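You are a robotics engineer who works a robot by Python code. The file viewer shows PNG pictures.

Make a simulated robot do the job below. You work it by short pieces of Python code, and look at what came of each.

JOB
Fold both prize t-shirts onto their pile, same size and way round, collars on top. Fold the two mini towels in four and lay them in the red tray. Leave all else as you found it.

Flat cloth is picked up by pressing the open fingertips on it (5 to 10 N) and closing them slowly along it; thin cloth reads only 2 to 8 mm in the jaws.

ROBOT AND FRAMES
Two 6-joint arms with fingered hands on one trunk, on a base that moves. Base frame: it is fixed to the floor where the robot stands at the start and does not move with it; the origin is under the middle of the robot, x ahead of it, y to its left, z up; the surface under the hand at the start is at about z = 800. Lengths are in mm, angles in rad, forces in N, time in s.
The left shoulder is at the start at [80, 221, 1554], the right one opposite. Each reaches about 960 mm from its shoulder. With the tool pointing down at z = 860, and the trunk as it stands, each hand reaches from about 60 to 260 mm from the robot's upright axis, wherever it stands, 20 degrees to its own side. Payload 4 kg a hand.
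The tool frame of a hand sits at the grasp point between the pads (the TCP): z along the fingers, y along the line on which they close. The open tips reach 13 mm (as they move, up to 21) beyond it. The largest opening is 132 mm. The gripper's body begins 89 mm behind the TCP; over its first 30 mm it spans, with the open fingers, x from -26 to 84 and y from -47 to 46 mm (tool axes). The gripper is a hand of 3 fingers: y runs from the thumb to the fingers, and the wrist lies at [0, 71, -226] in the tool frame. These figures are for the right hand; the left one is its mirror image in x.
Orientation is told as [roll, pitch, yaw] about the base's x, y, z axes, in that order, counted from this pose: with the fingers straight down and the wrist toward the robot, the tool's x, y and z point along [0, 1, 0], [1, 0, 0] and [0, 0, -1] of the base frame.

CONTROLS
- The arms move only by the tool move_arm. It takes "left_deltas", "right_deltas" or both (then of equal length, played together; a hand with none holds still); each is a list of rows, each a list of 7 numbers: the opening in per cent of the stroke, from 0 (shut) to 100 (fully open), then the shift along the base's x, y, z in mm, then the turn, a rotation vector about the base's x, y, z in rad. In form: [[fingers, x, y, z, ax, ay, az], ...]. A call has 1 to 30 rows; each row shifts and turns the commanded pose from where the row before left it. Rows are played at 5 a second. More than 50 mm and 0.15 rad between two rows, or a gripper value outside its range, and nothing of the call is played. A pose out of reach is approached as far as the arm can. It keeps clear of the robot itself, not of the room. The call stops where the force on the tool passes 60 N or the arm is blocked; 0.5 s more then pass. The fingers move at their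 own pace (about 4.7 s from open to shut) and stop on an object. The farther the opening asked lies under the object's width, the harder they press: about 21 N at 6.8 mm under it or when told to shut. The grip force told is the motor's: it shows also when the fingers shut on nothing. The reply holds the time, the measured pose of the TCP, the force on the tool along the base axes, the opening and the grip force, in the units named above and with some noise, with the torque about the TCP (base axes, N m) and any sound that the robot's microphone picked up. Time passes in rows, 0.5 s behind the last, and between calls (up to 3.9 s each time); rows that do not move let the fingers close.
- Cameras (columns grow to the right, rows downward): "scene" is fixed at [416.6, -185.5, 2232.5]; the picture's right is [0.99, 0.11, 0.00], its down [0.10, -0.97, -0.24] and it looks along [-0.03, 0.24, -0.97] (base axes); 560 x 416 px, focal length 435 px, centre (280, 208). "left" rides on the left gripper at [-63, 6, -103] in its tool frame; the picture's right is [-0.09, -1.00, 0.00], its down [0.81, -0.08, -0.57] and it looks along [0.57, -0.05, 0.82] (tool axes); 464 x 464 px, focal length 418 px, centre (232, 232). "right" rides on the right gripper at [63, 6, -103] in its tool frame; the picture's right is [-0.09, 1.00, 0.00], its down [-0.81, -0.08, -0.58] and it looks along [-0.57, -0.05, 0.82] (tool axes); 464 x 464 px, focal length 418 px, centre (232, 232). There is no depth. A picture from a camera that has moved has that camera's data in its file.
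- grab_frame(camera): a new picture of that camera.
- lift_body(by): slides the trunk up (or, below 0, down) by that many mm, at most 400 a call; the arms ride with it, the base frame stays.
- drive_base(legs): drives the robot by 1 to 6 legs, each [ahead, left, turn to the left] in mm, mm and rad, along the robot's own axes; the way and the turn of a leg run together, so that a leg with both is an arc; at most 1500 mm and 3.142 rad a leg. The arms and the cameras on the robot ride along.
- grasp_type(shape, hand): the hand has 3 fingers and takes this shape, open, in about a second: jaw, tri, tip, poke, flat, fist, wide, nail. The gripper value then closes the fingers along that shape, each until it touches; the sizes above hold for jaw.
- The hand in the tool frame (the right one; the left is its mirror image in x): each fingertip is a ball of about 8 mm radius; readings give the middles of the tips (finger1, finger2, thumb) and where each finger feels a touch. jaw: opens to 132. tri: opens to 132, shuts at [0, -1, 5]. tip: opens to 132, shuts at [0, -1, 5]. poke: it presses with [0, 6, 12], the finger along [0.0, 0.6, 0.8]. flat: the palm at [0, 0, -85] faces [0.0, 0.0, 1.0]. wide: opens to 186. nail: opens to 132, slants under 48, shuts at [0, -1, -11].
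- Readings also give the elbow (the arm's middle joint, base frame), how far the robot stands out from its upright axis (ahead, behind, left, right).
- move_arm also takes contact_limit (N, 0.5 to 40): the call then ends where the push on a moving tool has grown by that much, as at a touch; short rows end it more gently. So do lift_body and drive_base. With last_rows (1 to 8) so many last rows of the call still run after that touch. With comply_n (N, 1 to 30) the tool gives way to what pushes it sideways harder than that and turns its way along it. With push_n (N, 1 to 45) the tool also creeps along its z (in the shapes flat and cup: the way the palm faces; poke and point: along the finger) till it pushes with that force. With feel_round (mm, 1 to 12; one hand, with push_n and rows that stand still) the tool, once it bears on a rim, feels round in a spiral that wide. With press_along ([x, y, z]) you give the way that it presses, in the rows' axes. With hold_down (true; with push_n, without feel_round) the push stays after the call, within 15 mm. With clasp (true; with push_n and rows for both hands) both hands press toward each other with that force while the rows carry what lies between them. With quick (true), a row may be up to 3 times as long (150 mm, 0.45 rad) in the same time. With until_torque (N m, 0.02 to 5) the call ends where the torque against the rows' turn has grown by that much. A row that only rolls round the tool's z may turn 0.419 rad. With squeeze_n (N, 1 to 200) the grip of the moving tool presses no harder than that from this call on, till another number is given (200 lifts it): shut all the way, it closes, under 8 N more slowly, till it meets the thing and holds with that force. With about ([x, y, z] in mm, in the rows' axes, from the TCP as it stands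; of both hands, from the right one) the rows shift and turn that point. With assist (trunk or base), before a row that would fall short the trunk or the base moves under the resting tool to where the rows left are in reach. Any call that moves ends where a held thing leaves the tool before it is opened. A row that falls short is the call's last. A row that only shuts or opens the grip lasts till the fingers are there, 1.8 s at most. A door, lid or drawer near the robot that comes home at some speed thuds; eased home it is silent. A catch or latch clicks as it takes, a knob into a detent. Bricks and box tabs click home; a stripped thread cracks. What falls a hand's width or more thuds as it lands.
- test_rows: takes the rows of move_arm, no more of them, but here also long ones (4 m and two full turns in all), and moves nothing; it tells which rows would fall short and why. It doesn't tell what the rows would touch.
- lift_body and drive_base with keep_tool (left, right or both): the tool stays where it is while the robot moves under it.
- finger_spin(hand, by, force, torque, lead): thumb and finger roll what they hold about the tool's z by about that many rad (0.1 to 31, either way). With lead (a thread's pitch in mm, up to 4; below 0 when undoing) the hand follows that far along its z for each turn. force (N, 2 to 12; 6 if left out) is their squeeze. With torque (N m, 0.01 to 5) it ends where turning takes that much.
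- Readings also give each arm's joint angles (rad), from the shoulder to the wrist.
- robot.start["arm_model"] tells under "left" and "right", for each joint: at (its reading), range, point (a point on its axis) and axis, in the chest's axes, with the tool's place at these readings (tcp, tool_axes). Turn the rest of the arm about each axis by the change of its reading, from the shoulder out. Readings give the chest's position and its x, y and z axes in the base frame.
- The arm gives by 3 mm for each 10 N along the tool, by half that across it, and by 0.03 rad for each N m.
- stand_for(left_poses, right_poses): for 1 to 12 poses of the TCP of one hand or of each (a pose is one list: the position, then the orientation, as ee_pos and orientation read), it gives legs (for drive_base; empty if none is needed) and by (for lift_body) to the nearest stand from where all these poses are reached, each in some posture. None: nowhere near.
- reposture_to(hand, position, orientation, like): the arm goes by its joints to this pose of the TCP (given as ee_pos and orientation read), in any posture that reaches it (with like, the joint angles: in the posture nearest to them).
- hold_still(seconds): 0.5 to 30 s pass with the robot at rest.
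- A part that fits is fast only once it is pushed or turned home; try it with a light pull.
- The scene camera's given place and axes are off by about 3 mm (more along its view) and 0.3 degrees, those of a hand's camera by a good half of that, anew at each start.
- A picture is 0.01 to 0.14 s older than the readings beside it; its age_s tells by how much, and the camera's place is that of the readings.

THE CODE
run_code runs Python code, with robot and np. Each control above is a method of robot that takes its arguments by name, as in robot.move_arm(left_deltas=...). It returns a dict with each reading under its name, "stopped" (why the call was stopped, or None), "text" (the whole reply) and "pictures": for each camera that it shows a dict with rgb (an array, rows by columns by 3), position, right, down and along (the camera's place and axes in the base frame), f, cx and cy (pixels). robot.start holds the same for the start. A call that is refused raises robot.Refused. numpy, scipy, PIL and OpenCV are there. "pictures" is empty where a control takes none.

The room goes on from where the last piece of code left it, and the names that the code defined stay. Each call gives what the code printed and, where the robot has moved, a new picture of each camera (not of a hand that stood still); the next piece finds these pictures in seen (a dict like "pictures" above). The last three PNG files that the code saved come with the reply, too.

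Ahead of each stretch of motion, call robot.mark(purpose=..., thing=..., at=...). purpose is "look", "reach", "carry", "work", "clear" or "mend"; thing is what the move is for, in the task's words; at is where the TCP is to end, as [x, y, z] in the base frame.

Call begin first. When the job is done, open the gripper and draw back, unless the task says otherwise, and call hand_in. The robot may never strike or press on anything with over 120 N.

Request:
begin()

```text
The code runs in /workdir/runs/start0.
time_s: 0.0
left_ee_pos: [599.5, 324.5, 949.1]
left_orientation: [0.0, 0.004, 0.0]
left_force: [0.0, 0.0, 0.0]
left_wrist_torque: [0.0, 0.0, 0.0]
left_finger_gap: 132.0
left_grasp_force: 0.0
left_shape: jaw
left_fingertips: [[-12.3, 74.0, 4.5], [12.4, 74.2, 4.6], [-0.1, -75.2, 3.6]]
left_joint angles: [0.175, 0.705, 0.0, 0.63, -0.124, -2.023, -0.188]
left_elbow: [348.0, 268.0, 1294.0]
right_ee_pos: [547.4, -146.3, 899.3]
right_orientation: [0.0, 0.002, 0.0]
right_force: [0.0, 0.0, 0.0]
right_wrist_torque: [0.0, 0.0, 0.0]
right_finger_gap: 132.0
right_grasp_force: 0.1
right_shape: jaw
right_fingertips: [[11.9, 73.0, 5.0], [-12.0, 74.0, 5.6], [-0.2, -74.7, 4.0]]
right_joint angles: [-0.138, 0.513, 0.0, 0.815, 0.098, -2.018, 0.148]
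right_elbow: [295.0, -191.0, 1246.0]
trunk travel left (down, up): [-807.0, 33.0]
robot x, y, heading: [-0.8, 3.0, -0.002]
stands out: [730.0, 290.0, 370.0, 300.0]
chest position: [5.3, 0.8, 1554.2]
chest axes: [[1.0, 0.0, -0.0034], [0.0, 1.0, -0.0005], [0.0034, 0.0005, 1.0]]
at 0 s; pictures: scene, right, left
```

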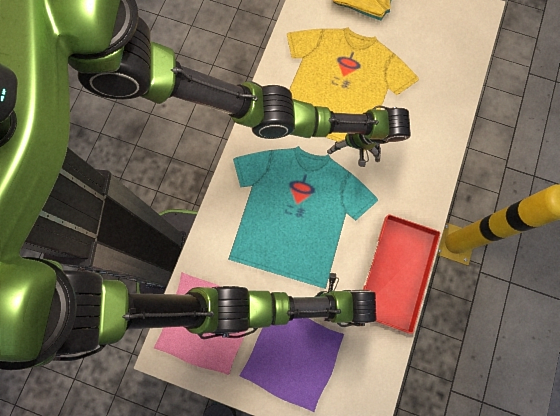

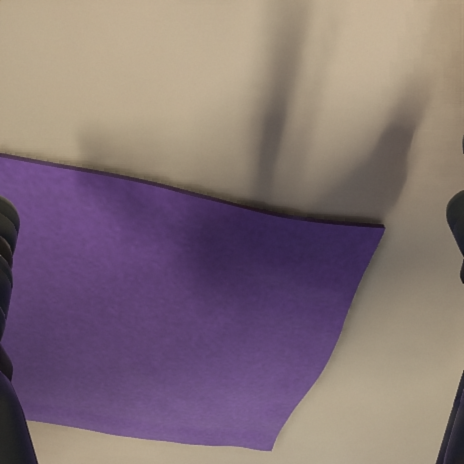

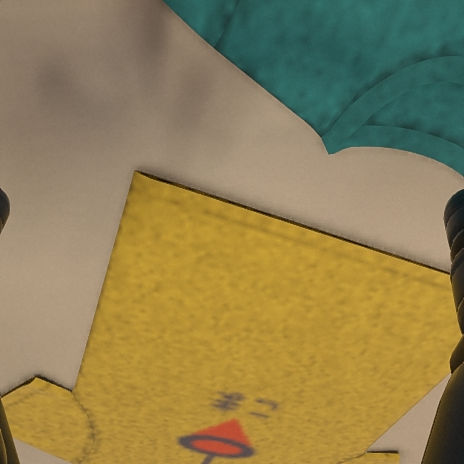

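```python
from PIL import Image
import json
print(robot.start.keys())
for k,v in robot.start.items():
    if k not in ('pictures','text'): print(k, v)
for n,p in robot.start['pictures'].items():
    print(n,{k:v for k,v in p.items() if k!='rgb'})
sc=robot.start['pictures']['scene']
Image.fromarray(sc['rgb']).resize((1680,1248),Image.LANCZOS).save('s0.png')
print([m for m in dir(robot) if not m.startswith('_')])
```

```text
dict_keys(['stopped', 'text', 'time_s', 'left_ee_pos', 'left_orientation', 'left_force', 'left_wrist_torque', 'left_finger_gap', 'left_grasp_force', 'left_shape', 'left_fingertips', 'left_joint angles', 'left_elbow', 'right_ee_pos', 'right_orientation', 'right_force', 'right_wrist_torque', 'right_finger_gap', 'right_grasp_force', 'right_shape', 'right_fingertips', 'right_joint angles', 'right_elbow', 'trunk travel left (down, up)', 'robot x, y, heading', 'stands out', 'chest position', 'chest axes', 'pictures', 'arm_model'])
stopped None
time_s 0.0
left_ee_pos [599.5, 324.5, 949.1]
left_orientation [0.0, 0.004, 0.0]
left_force [0.0, 0.0, 0.0]
left_wrist_torque [0.0, 0.0, 0.0]
left_finger_gap 132.0
left_grasp_force 0.0
left_shape jaw
left_fingertips [[-12.3, 74.0, 4.5], [12.4, 74.2, 4.6], [-0.1, -75.2, 3.6]]
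left_joint angles [0.175, 0.705, 0.0, 0.63, -0.124, -2.023, -0.188]
left_elbow [348.0, 268.0, 1294.0]
right_ee_pos [547.4, -146.3, 899.3]
right_orientation [0.0, 0.002, 0.0]
right_force [0.0, 0.0, 0.0]
right_wrist_torque [0.0, 0.0, 0.0]
right_finger_gap 132.0
right_grasp_force 0.1
right_shape jaw
right_fingertips [[11.9, 73.0, 5.0], [-12.0, 74.0, 5.6], [-0.2, -74.7, 4.0]]
right_joint angles [-0.138, 0.513, 0.0, 0.815, 0.098, -2.018, 0.148]
right_elbow [295.0, -191.0, 1246.0]
trunk travel left (down, up) [-807.0, 33.0]
robot x, y, heading [-0.8, 3.0, -0.002]
stands out [730.0, 290.0, 370.0, 300.0]
chest position [5.3, 0.8, 1554.2]
chest axes [[1.0, 0.0, -0.0034], [0.0, 1.0, -0.0005], [0.0034, 0.0005, 1.0]]
arm_model {'left': {'at': [0.17401, 0.70599, 0.0, 0.62971, -0.12409, -2.02266, -0.1885], 'range': [[-1.8675, 1.8675], [-1.15192, 2.16421], [0.0, 0.0], [0.03491, 2.56563], [-2.86234, 2.86234], [-2.00713, 2.00713], [-3.00197, 3.00197]], 'point': [[74.4, 220.0, 104.1], [74.7, 220.1, 0.5], [146.9, 232.7, -84.9], [343.7, 267.3, -259.3], [440.0, 284.2, -321.4], [662.9, 323.4, -374.8], [618.2, 323.4, -428.6]], 'axis': [[-0.0034, -0.0005, 1.0], [0.1731, -0.9849, 0.0001], [0.0, 0.0, 0.0], [0.1731, -0.9849, 0.0001], [-0.9586, -0.1685, 0.2297], [0.1438, -0.9823, -0.1203], [0.6398, -0.0005, 0.7685]], 'slides': [False, False, False, False, False, False, False], 'tcp': [593.1, 323.5, -600.7], 'tool_axes': [[0.0002, 1.0, 0.0005], [1.0, -0.0002, 0.0039], [0.0039, 0.0005, -1.0]]}, 'right': {'at': [-0.13771, 0.51243, 0.0, 0.81507, 0.09756, -2.01743, 0.14835], 'range': [[-1.8675, 1.8675], [-1.15192, 2.16421], [0.0, 0.0], [0.03491, 2.56563], [-2.86234, 2.86234], [-2.00713, 2.00713], [-3.00197, 3.00197]], 'point': [[74.4, -221.6, 103.9], [74.7, -221.6, 0.3], [129.7, -214.0, -97.6], [290.7,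 -191.6, -307.2], [387.1, -178.3, -370.0], [610.8, -147.3, -425.3], [566.1, -147.2, -479.1]], 'axis': [[0.0034, 0.0005, -1.0], [0.1373, -0.9905, 0.0], [0.0, 0.0, 0.0], [0.1373, -0.9905, 0.0], [0.9622, 0.1334, -0.2375], [0.1137, -0.989, -0.0947], [-0.6389, 0.0002, -0.7693]], 'slides': [False, False, False, False, False, False, False], 'tcp': [541.3, -147.2, -651.2], 'tool_axes': [[-0.0001, 1.0, 0.0003], [1.0, 0.0001, 0.0051], [0.0051, 0.0003, -1.0]]}}
scene {'position': array([ 416.6, -185.5, 2232.5]), 'right': array([0.9943, 0.1062, 0.    ]), 'down': array([ 0.1031, -0.9655, -0.2392]), 'along': array([-0.0254,  0.2379, -0.971 ]), 'f': 434.7, 'cx': 280.0, 'cy': 208.0, 'age_s': 0.036}
right {'position': array([ 553.7,  -82.3, 1001.1]), 'right': array([ 0.9958, -0.0912, -0.0018]), 'down': array([-0.0737, -0.8154,  0.5743]), 'along': array([-0.0539, -0.5718, -0.8186]), 'f': 418.0, 'cx': 232.0, 'cy': 232.0, 'age_s': 0.041}
left {'position': array([ 606.2,  261.1, 1051.4]), 'right': array([-0.9956, -0.0939,  0.0028]), 'down': array([-0.0752,  0.8139,  0.5762]), 'along': array([-0.0564,  0.5734, -0.8173]), 'f': 418.0, 'cx': 232.0, 'cy': 232.0, 'age_s': 0.021}
['Refused', 'start']
at 0 s; pictures: s0.png
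```

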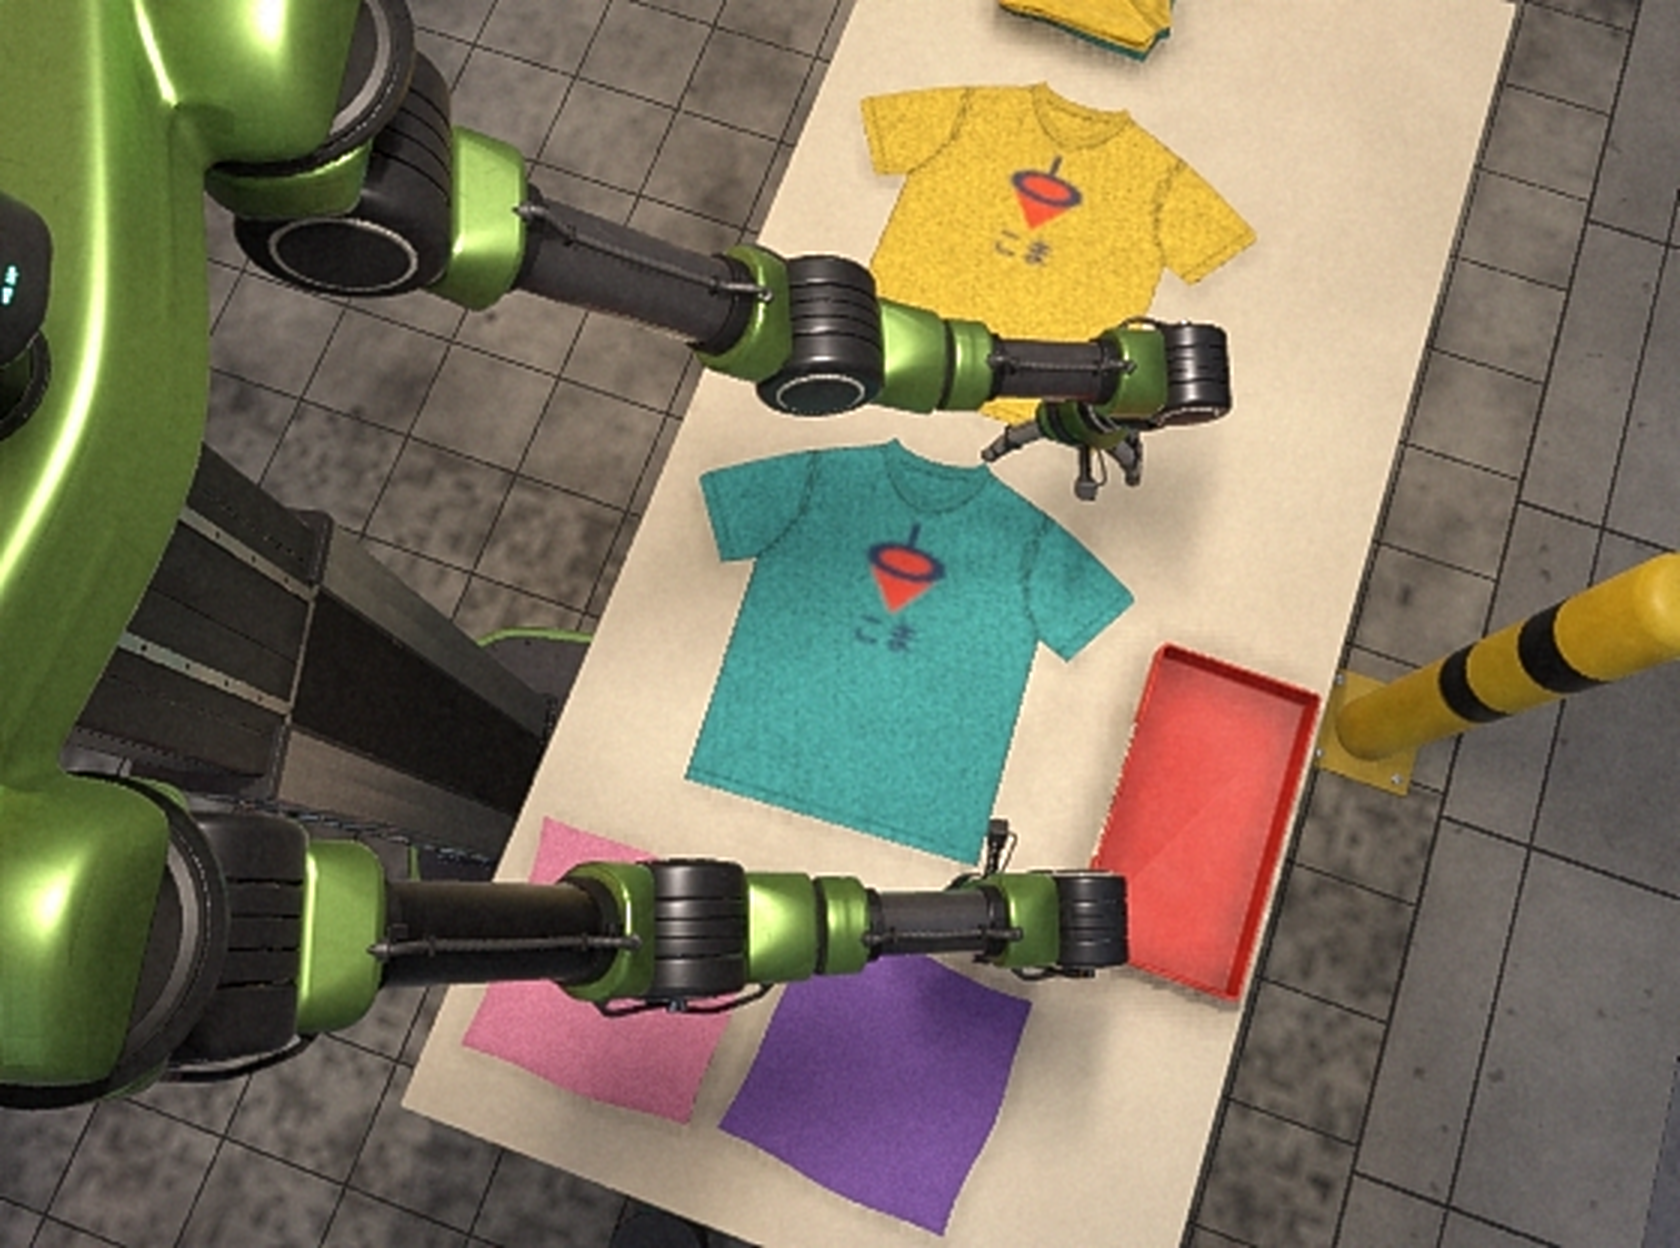

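```python
import cv2
from PIL import ImageDraw
def ray(p,u,v):
    d=np.array(p['along'])+np.array(p['right'])*(u-p['cx'])/p['f']+np.array(p['down'])*(v-p['cy'])/p['f']
    return d
def bp(p,u,v,z=800):
    d=ray(p,u,v); o=np.array(p['position']); return o+d*(z-o[2])/d[2]
def proj(p,P):
    P=np.asarray(P,float)-np.array(p['position'])
    a=P@np.array(p['along'])
    return np.stack([p['cx']+p['f']*(P@np.array(p['right']))/a, p['cy']+p['f']*(P@np.array(p['down']))/a],-1)
def ortho(p,x0,x1,y0,y1,s=1.0,z=800,grid=100,name=None):
    # image: right=+x, up=+y
    W=int((x1-x0)*s);H=int((y1-y0)*s)
    X,Y=np.meshgrid(x0+(np.arange(W)+.5)/s,y1-(np.arange(H)+.5)/s)
    P=np.stack([X,Y,np.full_like(X,z)],-1)
    uv=proj(p,P).astype(np.float32)
    a=(P-np.array(p['position']))@np.array(p['along'])
    uv[a<=0]=-100
    im=cv2.remap(np.ascontiguousarray(p['rgb']),uv[...,0]-.5,uv[...,1]-.5,cv2.INTER_CUBIC)
    I=Image.fromarray(im)
    if grid:
        d=ImageDraw.Draw(I,'RGBA')
        for x in range(int(np.ceil(x0/grid))*grid,int(x1),grid):
            d.line([((x-x0)*s,0),((x-x0)*s,H)],fill=(0,0,255,70)); d.text(((x-x0)*s+2,2),str(x),fill=(255,255,255,255))
        for y in range(int(np.ceil(y0/grid))*grid,int(y1),grid):
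            d.line([(0,(y1-y)*s),(W,(y1-y)*s)],fill=(0,0,255,70)); d.text((2,(y1-y)*s+2),str(y),fill=(255,255,255,255))
    if name: I.save(name)
    return I
S0=robot.start['pictures']
ortho(S0['scene'],-100,1200,-600,1100,0.9,name='o0.png')
ortho(S0['right'],200,800,-600,0,1.5,name='o1.png',grid=50)
ortho(S0['left'],200,900,200,900,1.3,name='o2.png',grid=50)
```

```text
at 0 s; pictures: o0.png, o1.png, o2.png
```

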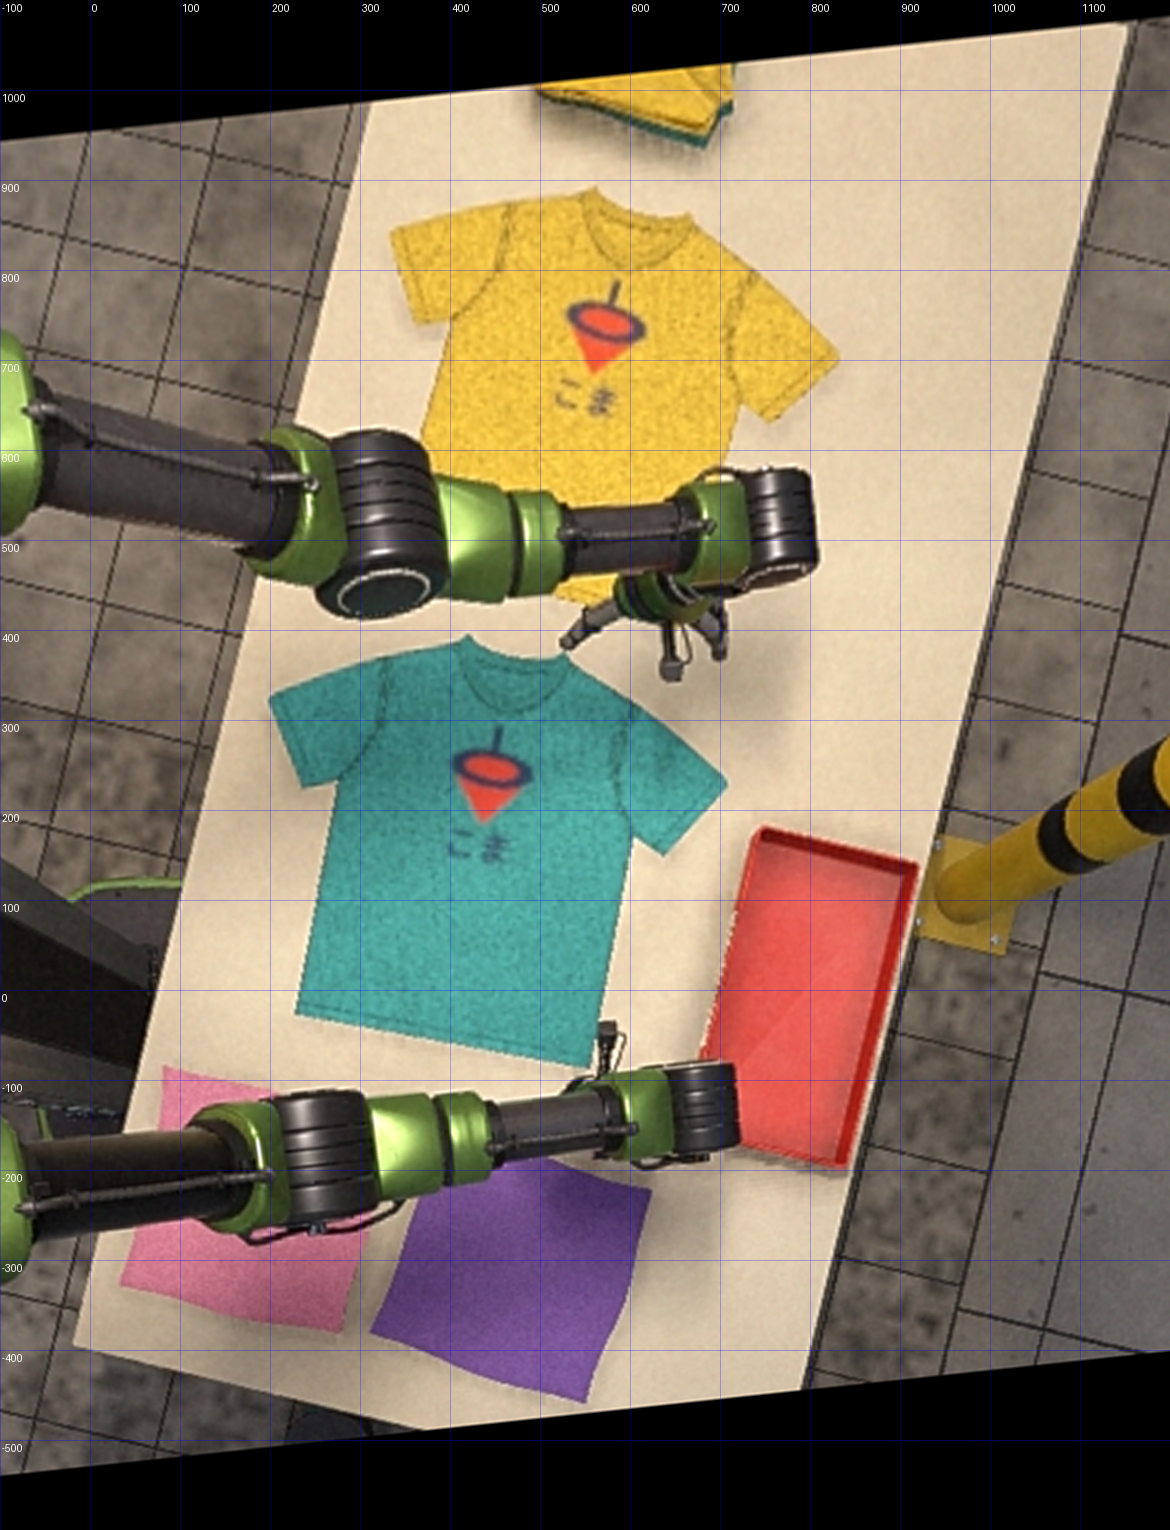

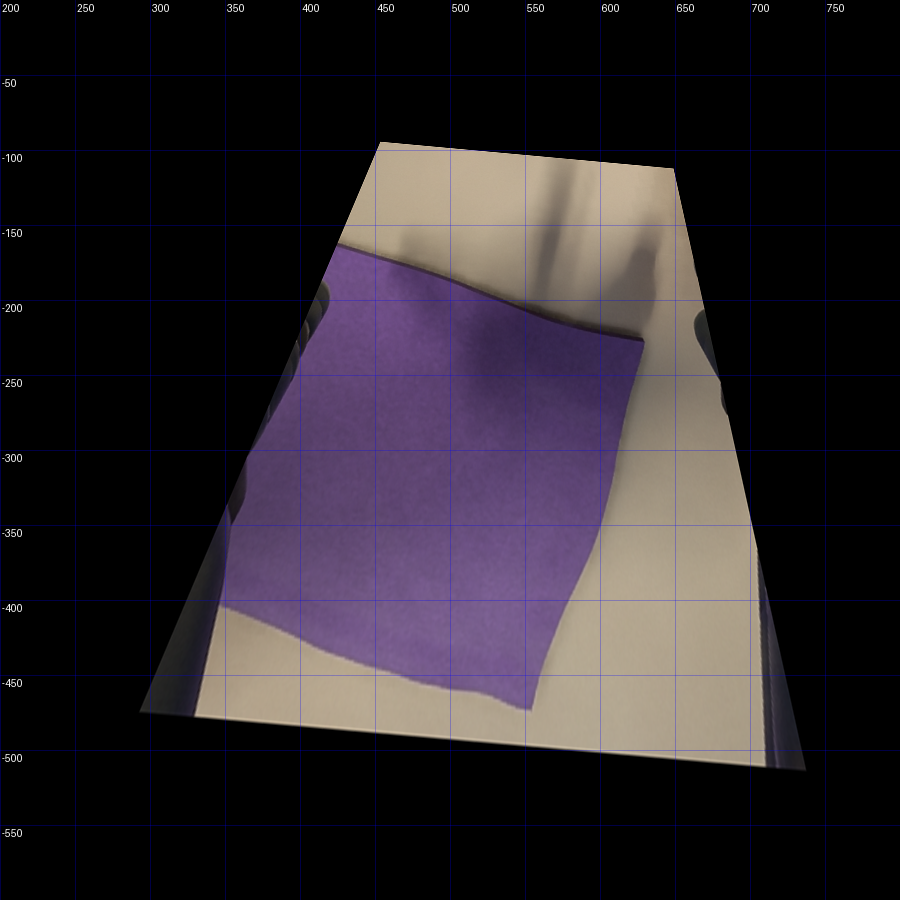

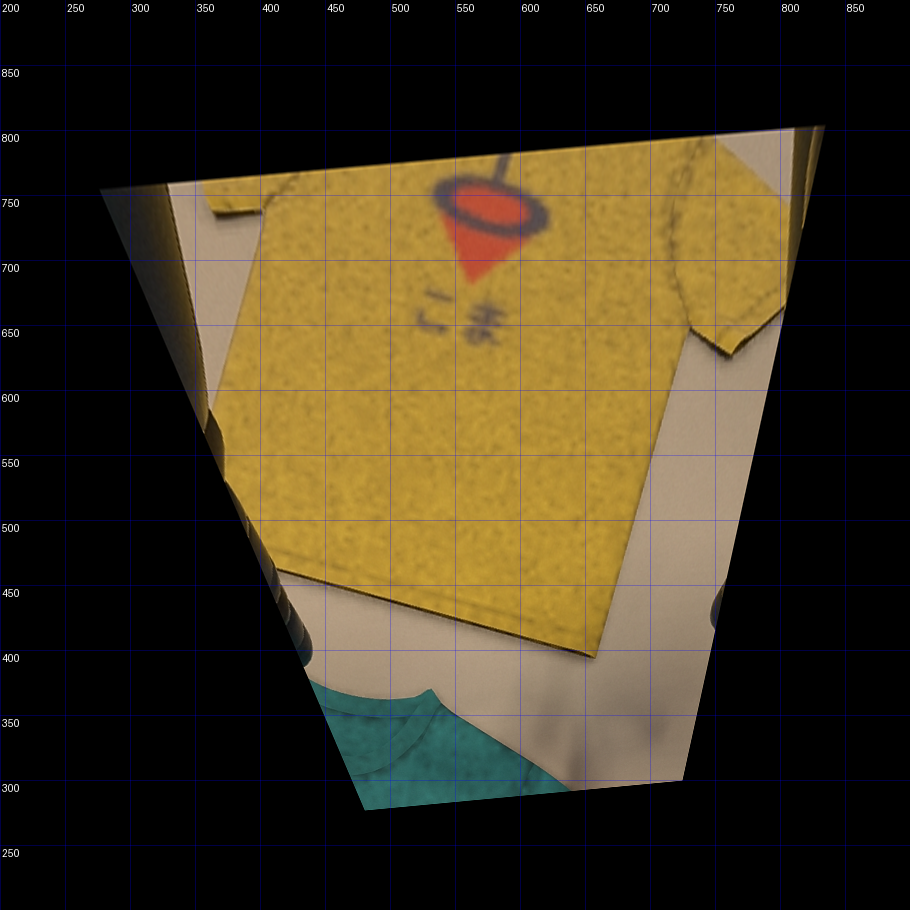

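```python
from scipy.spatial.transform import Rotation as Rot
from scipy.optimize import least_squares
AM=robot.start['arm_model']
R0=np.array([[0,1,0],[1,0,0],[0,0,-1.]]).T  # columns tool axes
def Rof(rpy): return Rot.from_euler('xyz',rpy).as_matrix()@R0
def rpyof(R): return Rot.from_matrix(R@R0.T).as_euler('xyz')
def rodr(a,t):
    K=np.array([[0,-a[2],a[1]],[a[2],0,-a[0]],[-a[1],a[0],0]]); return np.eye(3)+np.sin(t)*K+(1-np.cos(t))*K@K
IDX=[0,1,3,4,5,6]
MOD={}
for h in AM:
    m=AM[h]
    ax=[np.array(m['axis'][i])/np.linalg.norm(m['axis'][i]) for i in IDX]
    U,_,Vt=np.linalg.svd(np.array(m['tool_axes']).T)
    MOD[h]=dict(at=np.array(m['at'])[IDX],ax=ax,pt=[np.array(m['point'][i]) for i in IDX],rng=np.array(m['range'])[IDX],tcp=np.array(m['tcp']),R=U@Vt)
def fk(h,q,pts=False):
    m=MOD[h];R=np.eye(3);t=np.zeros(3);P=[]
    for i in range(6):
        P.append(R@m['pt'][i]+t)
        Ri=rodr(m['ax'][i],q[i]-m['at'][i]); ti=m['pt'][i]-Ri@m['pt'][i]
        t=R@ti+t;R=R@Ri
    if pts: return R@m['tcp']+t,R@m['R'],P
    return R@m['tcp']+t,R@m['R']
def ik(h,p,R,q0,it=40):
    # chest frame, unconstrained newton from q0; returns q, ok, margin
    m=MOD[h];q=np.array(q0,float)
    for k in range(it):
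        Rr=np.eye(3);t=np.zeros(3);A=[];P=[]
        for i in range(6):
            A.append(Rr@m['ax'][i]);P.append(Rr@m['pt'][i]+t)
            Ri=rodr(m['ax'][i],q[i]-m['at'][i]); ti=m['pt'][i]-Ri@m['pt'][i]
            t=Rr@ti+t;Rr=Rr@Ri
        pc=Rr@m['tcp']+t;Rc=Rr@m['R']
        e=np.r_[(p-pc)/300,Rot.from_matrix(R@Rc.T).as_rotvec()]
        if np.linalg.norm(e)<1e-4: break
        J=np.array([np.r_[np.cross(A[i],pc-P[i])/300,A[i]] for i in range(6)]).T
        dq=np.linalg.solve(J.T@J+1e-4*np.eye(6),J.T@e)
        n=np.abs(dq).max()
        if n>0.4: dq*=0.4/n
        q+=dq
    ok=np.linalg.norm(e)<2e-3
    mg=np.minimum(q-m['rng'][:,0],m['rng'][:,1]-q)
    return q,ok,mg.min()
for h in MOD:
    p,R,P=fk(h,MOD[h]['at'],True); print(h,p,[np.round(x) for x in P])
# reach maps for right arm
def reachmap(h,zc,yaw,pitch=0,ztool=812):
    out=[]
    for y in range(200,-601,-100):
        s=''
        for x in range(100,901,50):
            best=-9
            for q0 in ([0,0.5,0.8,0,-1.8,0],[0,0.5,0.8,1.0*np.sign(yaw+1e-9),-1.2,yaw],[0,0.5,0.8,-1.0*np.sign(yaw+1e-9),-1.2,-yaw]):
                q,ok,mg=ik(h,np.array([x,y,ztool-zc]),Rof([0,pitch,yaw]),q0,25)
                if ok: best=max(best,mg)
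                if best>0.1:break
            s+= '#' if best>0.1 else ('+' if best>0 else '.')
        out.append(s)
    return out
import time
t=time.time()
for zc in (1554,1450,1350):
    maps=[reachmap('right',zc,yaw) for yaw in (0,0.8,1.57,2.3,-1.57)]
    print('chest',zc,' yaw 0, .8, 1.57, 2.3, -1.57; x 100..900')
    for i,y in enumerate(range(200,-601,-100)):
        print('%5d'%y,'  '.join(m[i] for m in maps))
print(time.time()-t)
```

```text
left [ 593.1  323.5 -600.7] [array([ 74., 220., 104.]), array([ 75., 220.,   0.]), array([ 344.,  267., -259.]), array([ 440.,  284., -321.]), array([ 663.,  323., -375.]), array([ 618.,  323., -429.])]
right [ 541.3 -147.2 -651.2] [array([  74., -222.,  104.]), array([  75., -222.,    0.]), array([ 291., -192., -307.]), array([ 387., -178., -370.]), array([ 611., -147., -425.]), array([ 566., -147., -479.])]
chest 1554  yaw 0, .8, 1.57, 2.3, -1.57; x 100..900
  200 ####.............  ###..............  ##...............  ####.............  .######..........
  100 ######...........  ######...........  ++####...........  ########.........  +########........
    0 ########.........  #++++##..........  +++#####.........  #########........  ##########.......
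 -100 ####++##.........  #+++++##.........  #########........  ##########.......  ##########.......
 -200 ###++++##........  #########........  ##########.......  .##########......  ##########.......
 -300 ###++++##........  #########........  ##########.......  #+#########......  ##########.......
 -400 ########.........  #########........  ##########.......  ###.#######......  ++#######........
 -500 #######..........  ########.........  +########........  ####..####.......  +++####..........
 -600 #####............  #######..........  .#######.........  #####+..#........  #####............
chest 1450  yaw 0, .8, 1.57, 2.3, -1.57; x 100..900
  200 #######..........  .....+...........  .....+#..........  .++#####.........  .#########.......
  100 ##++++++#........  .......+.........  ......+##........  ..+#######.......  .##########......
    0 #+.......#.......  .........#.......  ......++##.......  ..+########......  +##########......
 -100 #................  .........+.......  ....++#####......  .+##########.....  ############.....
 -200 .................  .........+#......  .+##########.....  .############....  ############.....
 -300 +................  ###++++++##......  ############.....  ..###########....  ...++######......
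 -400 #+.......+.......  ###########......  ############.....  ###.#########....  ......+####......
 -500 ##+.....#........  ##########.......  +##########......  ####..+#####.....  ......++##.......
 -600 ####++##.........  #########........  .#########.......  #####+..+##......  ......+#.........
chest 1350  yaw 0, .8, 1.57, 2.3, -1.57; x 100..900
  200 ++...............  .................  .................  .....+####.......  .+#########......
  100 +................  .................  .........+.......  .....+######.....  .###########.....
    0 .................  .................  .........+##.....  ....+########....  +############....
 -100 .................  ...........+.....  .........+##.....  ..+##########....  #############....
 -200 .................  ...........+.....  .....++++####....  .#############...  .+###########....
 -300 .................  #+.........+.....  #############....  ..############...  ........++###....
 -400 .................  ###++.....+#.....  #############....  ##+.##########...  .........+##.....
 -500 +................  ######++###......  .###########.....  ###+..+######....  .........+#......
 -600 +................  ##########.......  .##########......  #####...++##.....  ........+........
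35.548699140548706
at 0 s; pictures: none, as the robot has not moved
```

```python
sc=S0['scene']
# table height from two views of the same corners
def tri(p1,uv1,p2,uv2):
    d1=ray(p1,*uv1);d2=ray(p2,*uv2);o1=np.array(p1['position']);o2=np.array(p2['position'])
    t=np.linalg.lstsq(np.c_[d1,-d2],o2-o1,rcond=None)[0]
    return o1+t[0]*d1,o2+t[1]*d2
print(tri(sc,(1031/3,1002/3),S0['right'],(385,228)))
print(tri(sc,(943/3,1235/3),S0['right'],(272,451)))
print(tri(sc,(988/3,464/3),S0['left'],(331,154)))
print(tri(sc,(1193/3,284/3),S0['left'],(37,377)))
a=bp(sc,403/3,1105/3,802);b=bp(sc,857/3,0,802);c=bp(sc,1178/3,1247/3,802);d=bp(sc,1514/3,5/3,802)
print(a,b,c,d, np.arctan2(*(b-a)[:2]),np.arctan2(*(d-c)[:2]))
TH=-0.234
RT=Rot.from_euler('z',TH).as_matrix()
def T2B(p): 
    p=np.array(p,float)
    return RT@p if len(p)==3 else RT[:2,:2]@p
def B2T(p):
    p=np.array(p,float)
    return RT.T@p if len(p)==3 else RT[:2,:2].T@p
def camT(p):
    q=dict(p)
    for k in ('position','right','down','along'): q[k]=B2T(p[k])
    return q
print([B2T(x).round() for x in (a,b,c,d)])
ortho(camT(sc),0,1000,-450,1250,0.9,z=803,name='o0.png')
Image.fromarray(sc['rgb'][0:40,320:410]).resize((1260,560),Image.BICUBIC).save('o1.png')
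```

```text
(array([ 621.85230841, -221.59906734,  810.00807424]), array([ 625.63225347, -220.33815029,  810.52148631]))
(array([ 549.99569263, -456.49726214,  808.18558045]), array([ 554.73246139, -456.73547706,  808.67453158]))
(array([530.39772711, 375.04353802, 799.75442984]), array([529.92021149, 370.59279593, 797.97520611]))
(array([759.36714979, 633.82094881, 796.32963333]), array([763.68195394, 631.97128969, 796.30422455]))
[ -16.3208472  -393.20806071  802.        ] [313.43754456 985.67374778 802.        ] [ 787.72328768 -443.60758508  802.        ] [1149.89666754 1067.5044152   802.        ] 0.23474030112885377 0.2352361635709272
[array([  75., -386.,  802.]), array([  76., 1031.,  802.]), array([ 869., -249.,  802.]), array([ 871., 1305.,  802.])]
at 0 s; pictures: o0.png, o1.png
```

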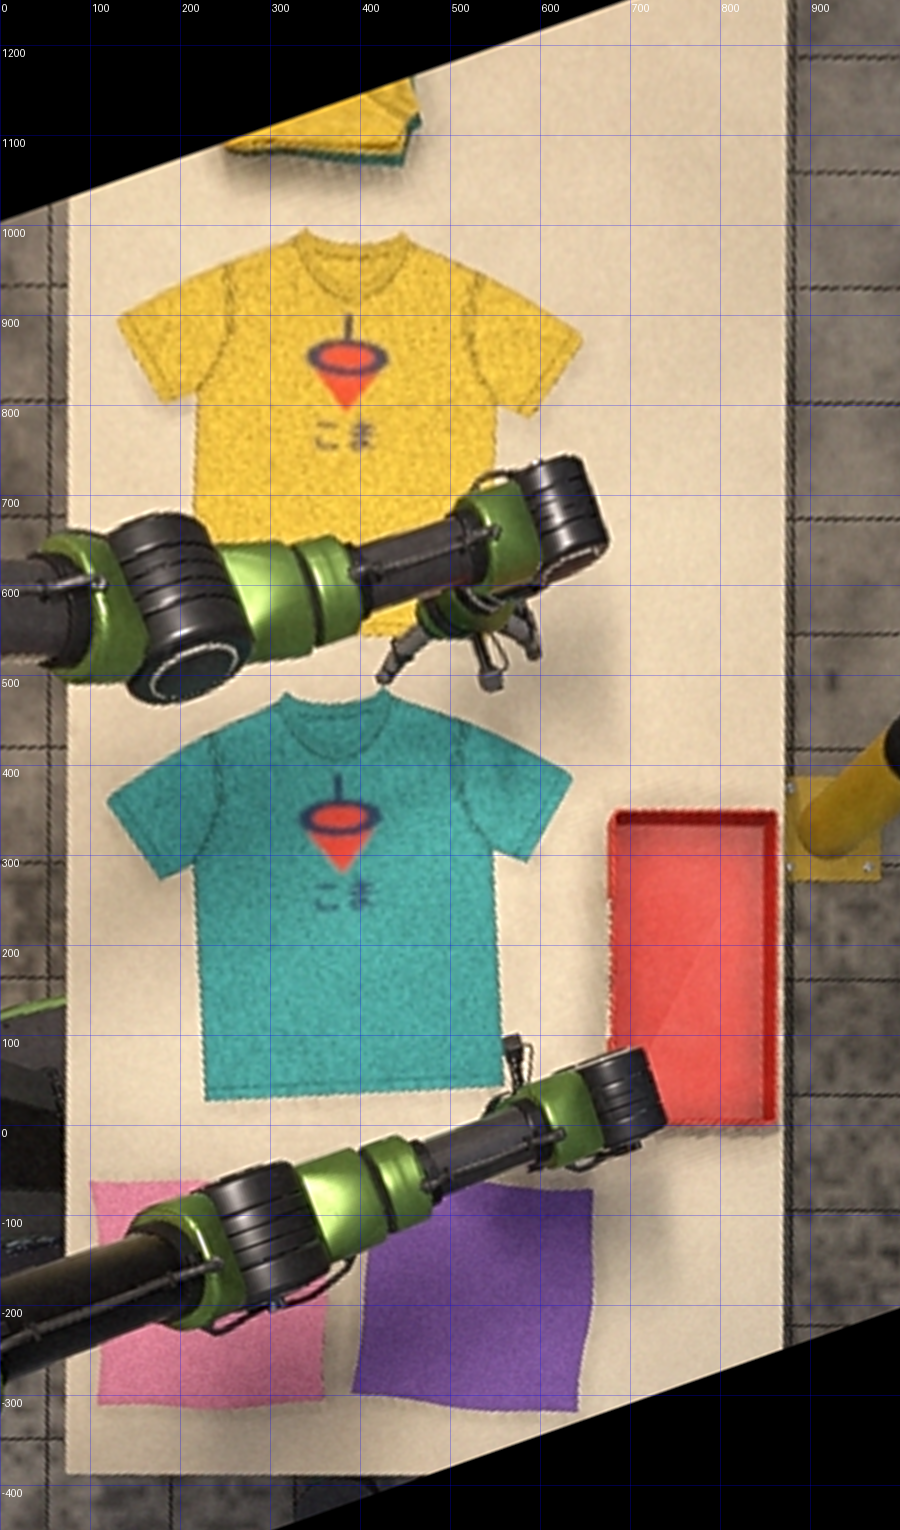

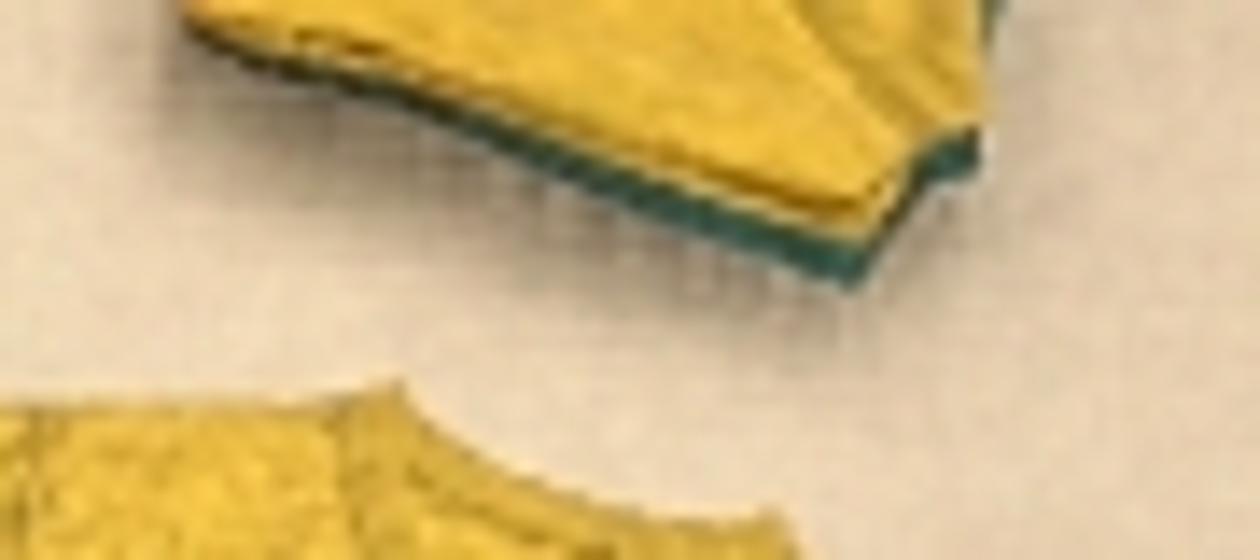

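```python
ST={'r':robot.start}
def upd(r,show=True):
    ST['r']=r
    if show: brief(r)
    return r
def brief(r):
    print('t',r.get('time_s'),'stopped:',r.get('stopped'))
    for h in ('left','right'):
        if h+'_ee_pos' in r:
            R=RT.T@Rof(r[h+'_orientation'])
            print(' ',h,'T',B2T(r[h+'_ee_pos']).round(1),'rpyT',rpyof(R).round(3),'F',B2T(r[h+'_force']).round(1),'gap',r[h+'_finger_gap'],'grip',r[h+'_grasp_force'],'q',r.get(h+'_joint angles'))
    b=r.get('robot x, y, heading')
    if b is not None: print('  base T',B2T(b[:2]).round(1),'head',round(b[2]-TH,4),'chest',r.get('chest position'))
def leg_to(u,v,hd=0.0):
    b=ST['r']['robot x, y, heading']
    d=T2B([u,v])-np.array(b[:2]); th=TH+hd-b[2]
    c,s=np.cos(b[2]),np.sin(b[2]); dl=np.array([c*d[0]+s*d[1],-s*d[0]+c*d[1]])
    if abs(th)>1e-6:
        V=np.array([[np.sin(th),-(1-np.cos(th))],[1-np.cos(th),np.sin(th)]])/th
        dl=np.linalg.solve(V,dl)
    return [float(dl[0]),float(dl[1]),float(th)]
leg=leg_to(0,770);print(leg)
robot.mark(purpose='reach',thing='yellow t-shirt',at=[float(x) for x in T2B([599,770+324,949])])
r=upd(robot.drive_base(legs=[leg]))
print(r['text'])
```

```text
[90.47019368144095, 763.6517538418082, -0.232]
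t 4.6 stopped: None
  left T [ 613.5 1087.3  949.8] rpyT [-0.     0.003 -0.019] F [-0.3  0.7  0.1] gap 132.0 grip 0.0 q [0.175, 0.709, 0.0, 0.625, -0.124, -2.023, -0.188]
  right T [552.5 617.5 899.1] rpyT [-0.     0.003 -0.017] F [0.1 0.1 0.3] gap 132.0 grip 0.0 q [-0.138, 0.513, 0.0, 0.813, 0.098, -2.018, 0.148]
  base T [ 10.8 773.1] head -0.015 chest [192.2, 749.5, 1554.1]
time_s: 4.6
left_ee_pos: [848.9, 915.4, 949.8]
left_orientation: [0.0, 0.003, -0.253]
left_force: [-0.1, 0.7, 0.1]
left_wrist_torque: [-0.11, -0.02, 0.01]
left_finger_gap: 132.0
left_grasp_force: 0.0
left_shape: jaw
left_fingertips: [[-12.3, 74.0, 4.5], [12.4, 74.2, 4.6], [-0.1, -75.2, 3.6]]
left_joint angles: [0.175, 0.709, 0.0, 0.625, -0.124, -2.023, -0.188]
left_elbow: [592.0, 924.0, 1294.0]
right_ee_pos: [680.6, 472.6, 899.1]
right_orientation: [0.0, 0.003, -0.251]
right_force: [0.1, 0.1, 0.3]
right_wrist_torque: [-0.01, 0.05, 0.0]
right_finger_gap: 132.0
right_grasp_force: 0.0
right_shape: jaw
right_fingertips: [[11.9, 73.0, 5.0], [-12.0, 74.0, 5.6], [-0.2, -74.7, 4.0]]
right_joint angles: [-0.138, 0.513, 0.0, 0.813, 0.098, -2.018, 0.148]
right_elbow: [426.0, 493.0, 1246.0]
trunk travel left (down, up): [-807.0, 33.0]
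robot x, y, heading: [189.8, 749.5, -0.249]
stands out: [730.0, 290.0, 370.0, 300.0]
chest position: [192.2, 749.5, 1554.1]
chest axes: [[0.9684, -0.2493, -0.0031], [0.2493, 0.9684, 0.0006], [0.0029, -0.0014, 1.0]]
at 5 s; pictures: scene, right, left
```

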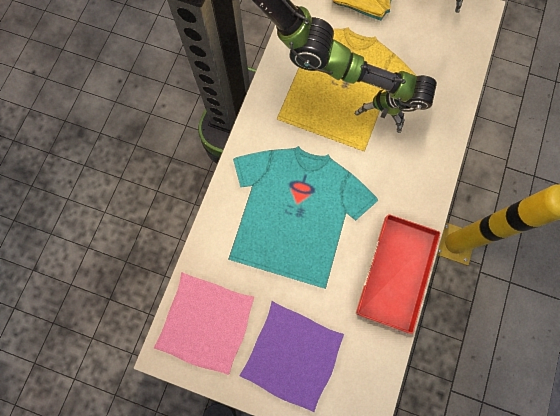

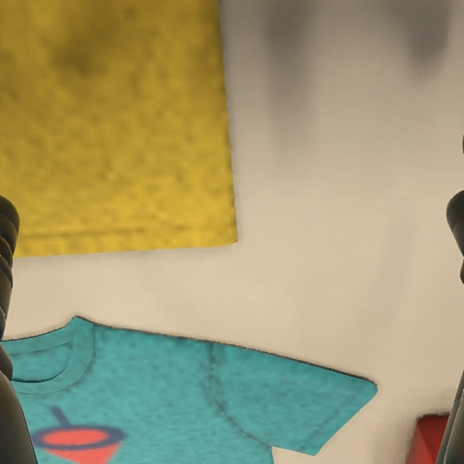

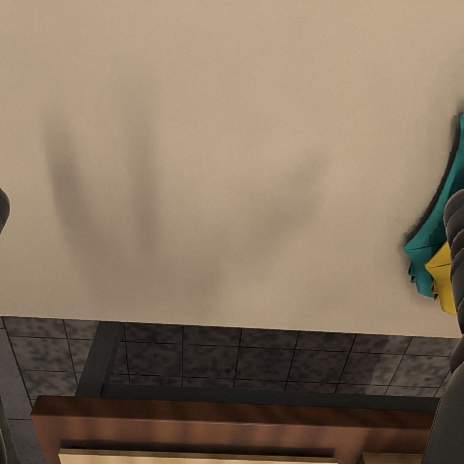

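```python
from scipy.spatial.transform import Slerp
S1=dict(seen)
def pose(h):
    r=ST['r']; return B2T(r[h+'_ee_pos']), RT.T@Rof(r[h+'_orientation'])
def qnow(h): return np.array(ST['r'][h+'_joint angles'])[IDX]
def chestT():
    r=ST['r']; C=np.array(r['chest axes'])
    # columns are the axes (checked against heading)
    hd=r['robot x, y, heading'][2]
    Rz=Rot.from_euler('z',hd).as_matrix()
    if np.abs(C-Rz).sum()>np.abs(C.T-Rz).sum(): C=C.T
    return B2T(r['chest position']), RT.T@C
def ORI(yaw,tu=0.0,tv=0.0):
    # tool down, turned by yaw, then fingers leaning toward +u by tu and toward +v by tv
    return Rot.from_rotvec([tv,-tu,0]).as_matrix()@Rof([0,0,yaw])
def ikT(h,p,R,q0=None,ch=None):
    c,C=ch if ch is not None else chestT()
    return ik(h,C.T@(np.array(p,float)-c),C.T@R,qnow(h) if q0 is None else q0)
CAM={'left':(np.array([-63,6,-103.]),np.array([-0.09,-1,0]),np.array([0.81,-0.08,-0.57]),np.array([0.57,-0.05,0.82])),
     'right':(np.array([63,6,-103.]),np.array([-0.09,1,0]),np.array([-0.81,-0.08,-0.58]),np.array([-0.57,-0.05,0.82]))}
def camat(h,p,R):
    c=CAM[h]; return dict(position=p+R@c[0],right=R@c[1],down=R@c[2],along=R@c[3],f=418,cx=232,cy=232)
pile=np.array([[250,1075,825],[465,1075,825],[465,1270,825],[250,1270,825.]])
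for p,R in [((480,1100,1000),ORI(1.1,0.15)),((450,1100,1020),ORI(1.2,0.3,0.1)),((460,1090,1020),ORI(1.2,0.2,0.1)),((480,1080,1020),ORI(1.0,0.1,0.0)),((450,1080,1020),ORI(1.3,0.25,0.2))]:
    p=np.array(p,float)
    q,ok,mg=ikT('left',p,R)
    print(p,q.round(2),ok,round(mg,2),proj(camat('left',p,R),pile).round().tolist())
ortho(camT(S1['scene']),0,1000,-450,1250,0.9,z=803,name='o0.png')
```

```text
[ 480. 1100. 1000.] [ 0.43  0.11  1.69  0.58 -2.17  0.88] True -0.16 [[368.0, 345.0], [291.0, 110.0], [45.0, 202.0], [167.0, 393.0]]
[ 450. 1100. 1020.] [ 0.46 -0.07  1.96  0.56 -2.06  0.9 ] True -0.05 [[362.0, 360.0], [311.0, 102.0], [70.0, 163.0], [151.0, 380.0]]
[ 460. 1090. 1020.] [ 0.4   0.    1.89  0.56 -2.11  1.  ] True -0.1 [[344.0, 338.0], [294.0, 93.0], [54.0, 153.0], [145.0, 358.0]]
[ 480. 1080. 1020.] [ 0.37  0.14  1.71  0.58 -2.27  0.9 ] True -0.26 [[362.0, 312.0], [261.0, 99.0], [48.0, 206.0], [181.0, 371.0]]
[ 450. 1080. 1020.] [ 0.35 -0.1   2.    0.5  -1.98  1.09] True 0.03 [[326.0, 352.0], [304.0, 96.0], [63.0, 128.0], [126.0, 345.0]]
at 5 s; pictures: o0.png
```

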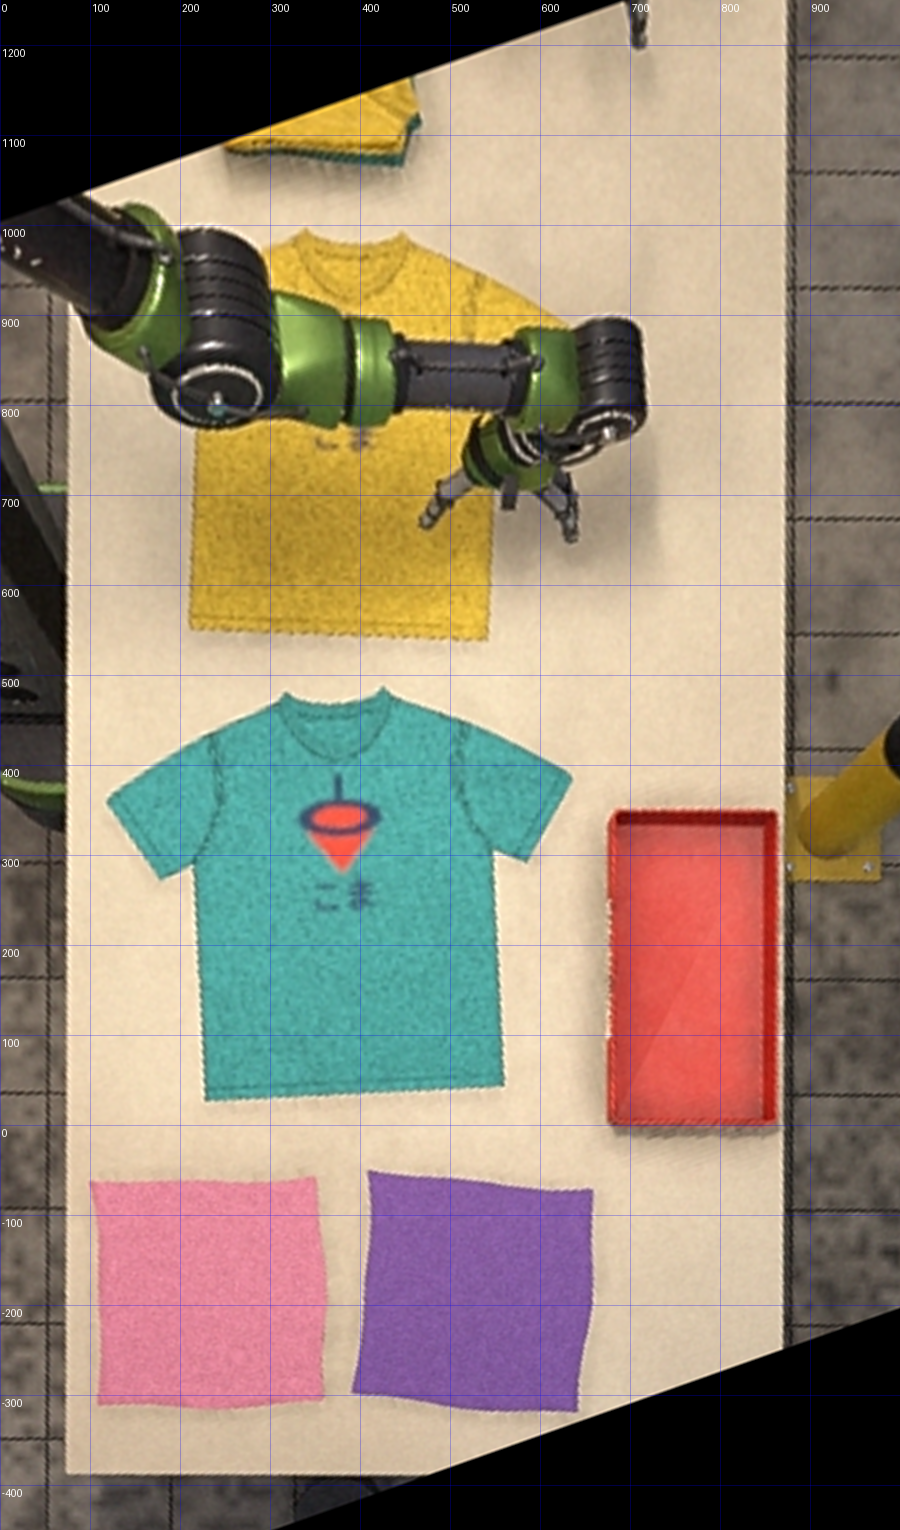

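```python
GR={'left':100.0,'right':100.0}
def seg(p0,R0_,p1,R1,n,ease=True):
    s=np.arange(1,n+1)/n
    if ease: s=0.5*s+0.5*(1-np.cos(np.pi*s))/2
    rv=Rot.from_matrix(R1@R0_.T).as_rotvec()
    return [(p0+(np.array(p1,float)-p0)*k,Rot.from_rotvec(rv*k).as_matrix()@R0_) for k in s]
def nrows(p0,R0_,p1,R1,step=36,rstep=0.11):
    return int(max(1,np.ceil(max(np.linalg.norm(np.array(p1)-p0)/step,Rot.from_matrix(R1@R0_.T).magnitude()/rstep))))
def torows(h,path,grip=None,start=None):
    p,R=pose(h) if start is None else start
    rows=[]
    for i,(p1,R1) in enumerate(path):
        g=GR[h] if grip is None else (grip[i] if hasattr(grip,'__len__') else grip)
        d=RT@(np.array(p1,float)-p); rv=RT@Rot.from_matrix(R1@R.T).as_rotvec()
        rows.append([float(g)]+[float(x) for x in d]+[float(x) for x in rv]); p,R=np.array(p1,float),R1
    return rows
def check(h,path,q0=None,ch=None,verbose=False):
    q=qnow(h) if q0 is None else q0; worst=9;allok=True;mxd=0
    for p,R in path:
        q1,ok,mg=ikT(h,p,R,q,ch); mxd=max(mxd,np.abs(q1-q).max()); q=q1; worst=min(worst,mg); allok&=ok
        if verbose: print(np.round(p),q.round(2),ok,round(mg,2))
    return allok,round(worst,3),round(mxd,2),q
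def mark(purpose,thing,pT): robot.mark(purpose=purpose,thing=thing,at=[float(x) for x in T2B(pT)])
def go(L=None,R=None,gl=None,gr=None,test=False,show=True,sl=None,sr=None,**kw):
    a={}
    if L is not None: a['left_deltas']=torows('left',L,gl,sl)
    if R is not None: a['right_deltas']=torows('right',R,gr,sr)
    if test:
        t=robot.test_rows(**a); print(t['text']); return t
    r=robot.move_arm(**a,**kw)
    if L is not None: GR['left']=a['left_deltas'][-1][0]
    if R is not None: GR['right']=a['right_deltas'][-1][0]
    return upd(r,show)
p0,Rl=pose('left')
p1=np.array([450,1080,1020.]);R1=ORI(1.3,0.32,0.25)
path=seg(p0,Rl,p1,R1,nrows(p0,Rl,p1,R1))
print(check('left',path,verbose=True), proj(camat('left',p1,R1),pile).round().tolist())
go(L=path,test=True)
```

```text
[ 606. 1087.  953.] [ 0.18  0.66  0.72 -0.09 -2.06 -0.14] True -0.05
[ 596. 1087.  957.] [ 0.2   0.58  0.87 -0.04 -2.11 -0.07] True -0.1
[ 584. 1086.  962.] [ 0.21  0.5   1.02  0.02 -2.15  0.02] True -0.15
[ 571. 1085.  968.] [ 0.23  0.43  1.17  0.09 -2.18  0.14] True -0.17
[ 556. 1085.  975.] [ 0.25  0.35  1.32  0.17 -2.19  0.26] True -0.18
[ 540. 1084.  981.] [ 0.26  0.27  1.45  0.24 -2.18  0.4 ] True -0.18
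[ 524. 1083.  988.] [ 0.28  0.19  1.58  0.31 -2.16  0.53] True -0.15
[ 508. 1083.  995.] [ 0.3   0.12  1.69  0.36 -2.12  0.65] True -0.12
[ 493. 1082. 1002.] [ 0.31  0.05  1.79  0.4  -2.08  0.76] True -0.07
[ 479. 1081. 1007.] [ 0.32 -0.02  1.88  0.43 -2.02  0.86] True -0.02
[ 467. 1081. 1013.] [ 0.32 -0.07  1.95  0.45 -1.97  0.94] True 0.03
[ 457. 1080. 1017.] [ 0.33 -0.11  2.    0.45 -1.93  1.  ] True 0.08
[ 450. 1080. 1020.] [ 0.33 -0.15  2.04  0.46 -1.89  1.05] True 0.12
(np.True_, np.float64(-0.184), np.float64(0.15), array([ 0.33022815, -0.1489537 ,  2.03979166,  0.45718351, -1.89087442,
        1.0499618 ])) [[338.0, 376.0], [320.0, 115.0], [85.0, 142.0], [135.0, 360.0]]
left hand would fall short: row 1, 2, 3, 4, 5, 6, 7, 8, 9, 10, 11, 12, 13 (row 1: joint 5 at its end (1 is at the shoulder); short by 8.0 mm and 0.052 rad; another posture of the arm reaches the last pose; with assist the robot looks for a place from which the rows are in reach)
left fingertips at the last pose, as now bent (base frame): [[730.0, 1004.0, 1043.0], [710.0, 1016.0, 1037.0], [656.0, 884.0, 993.0]]
at 5 s; pictures: scene
```

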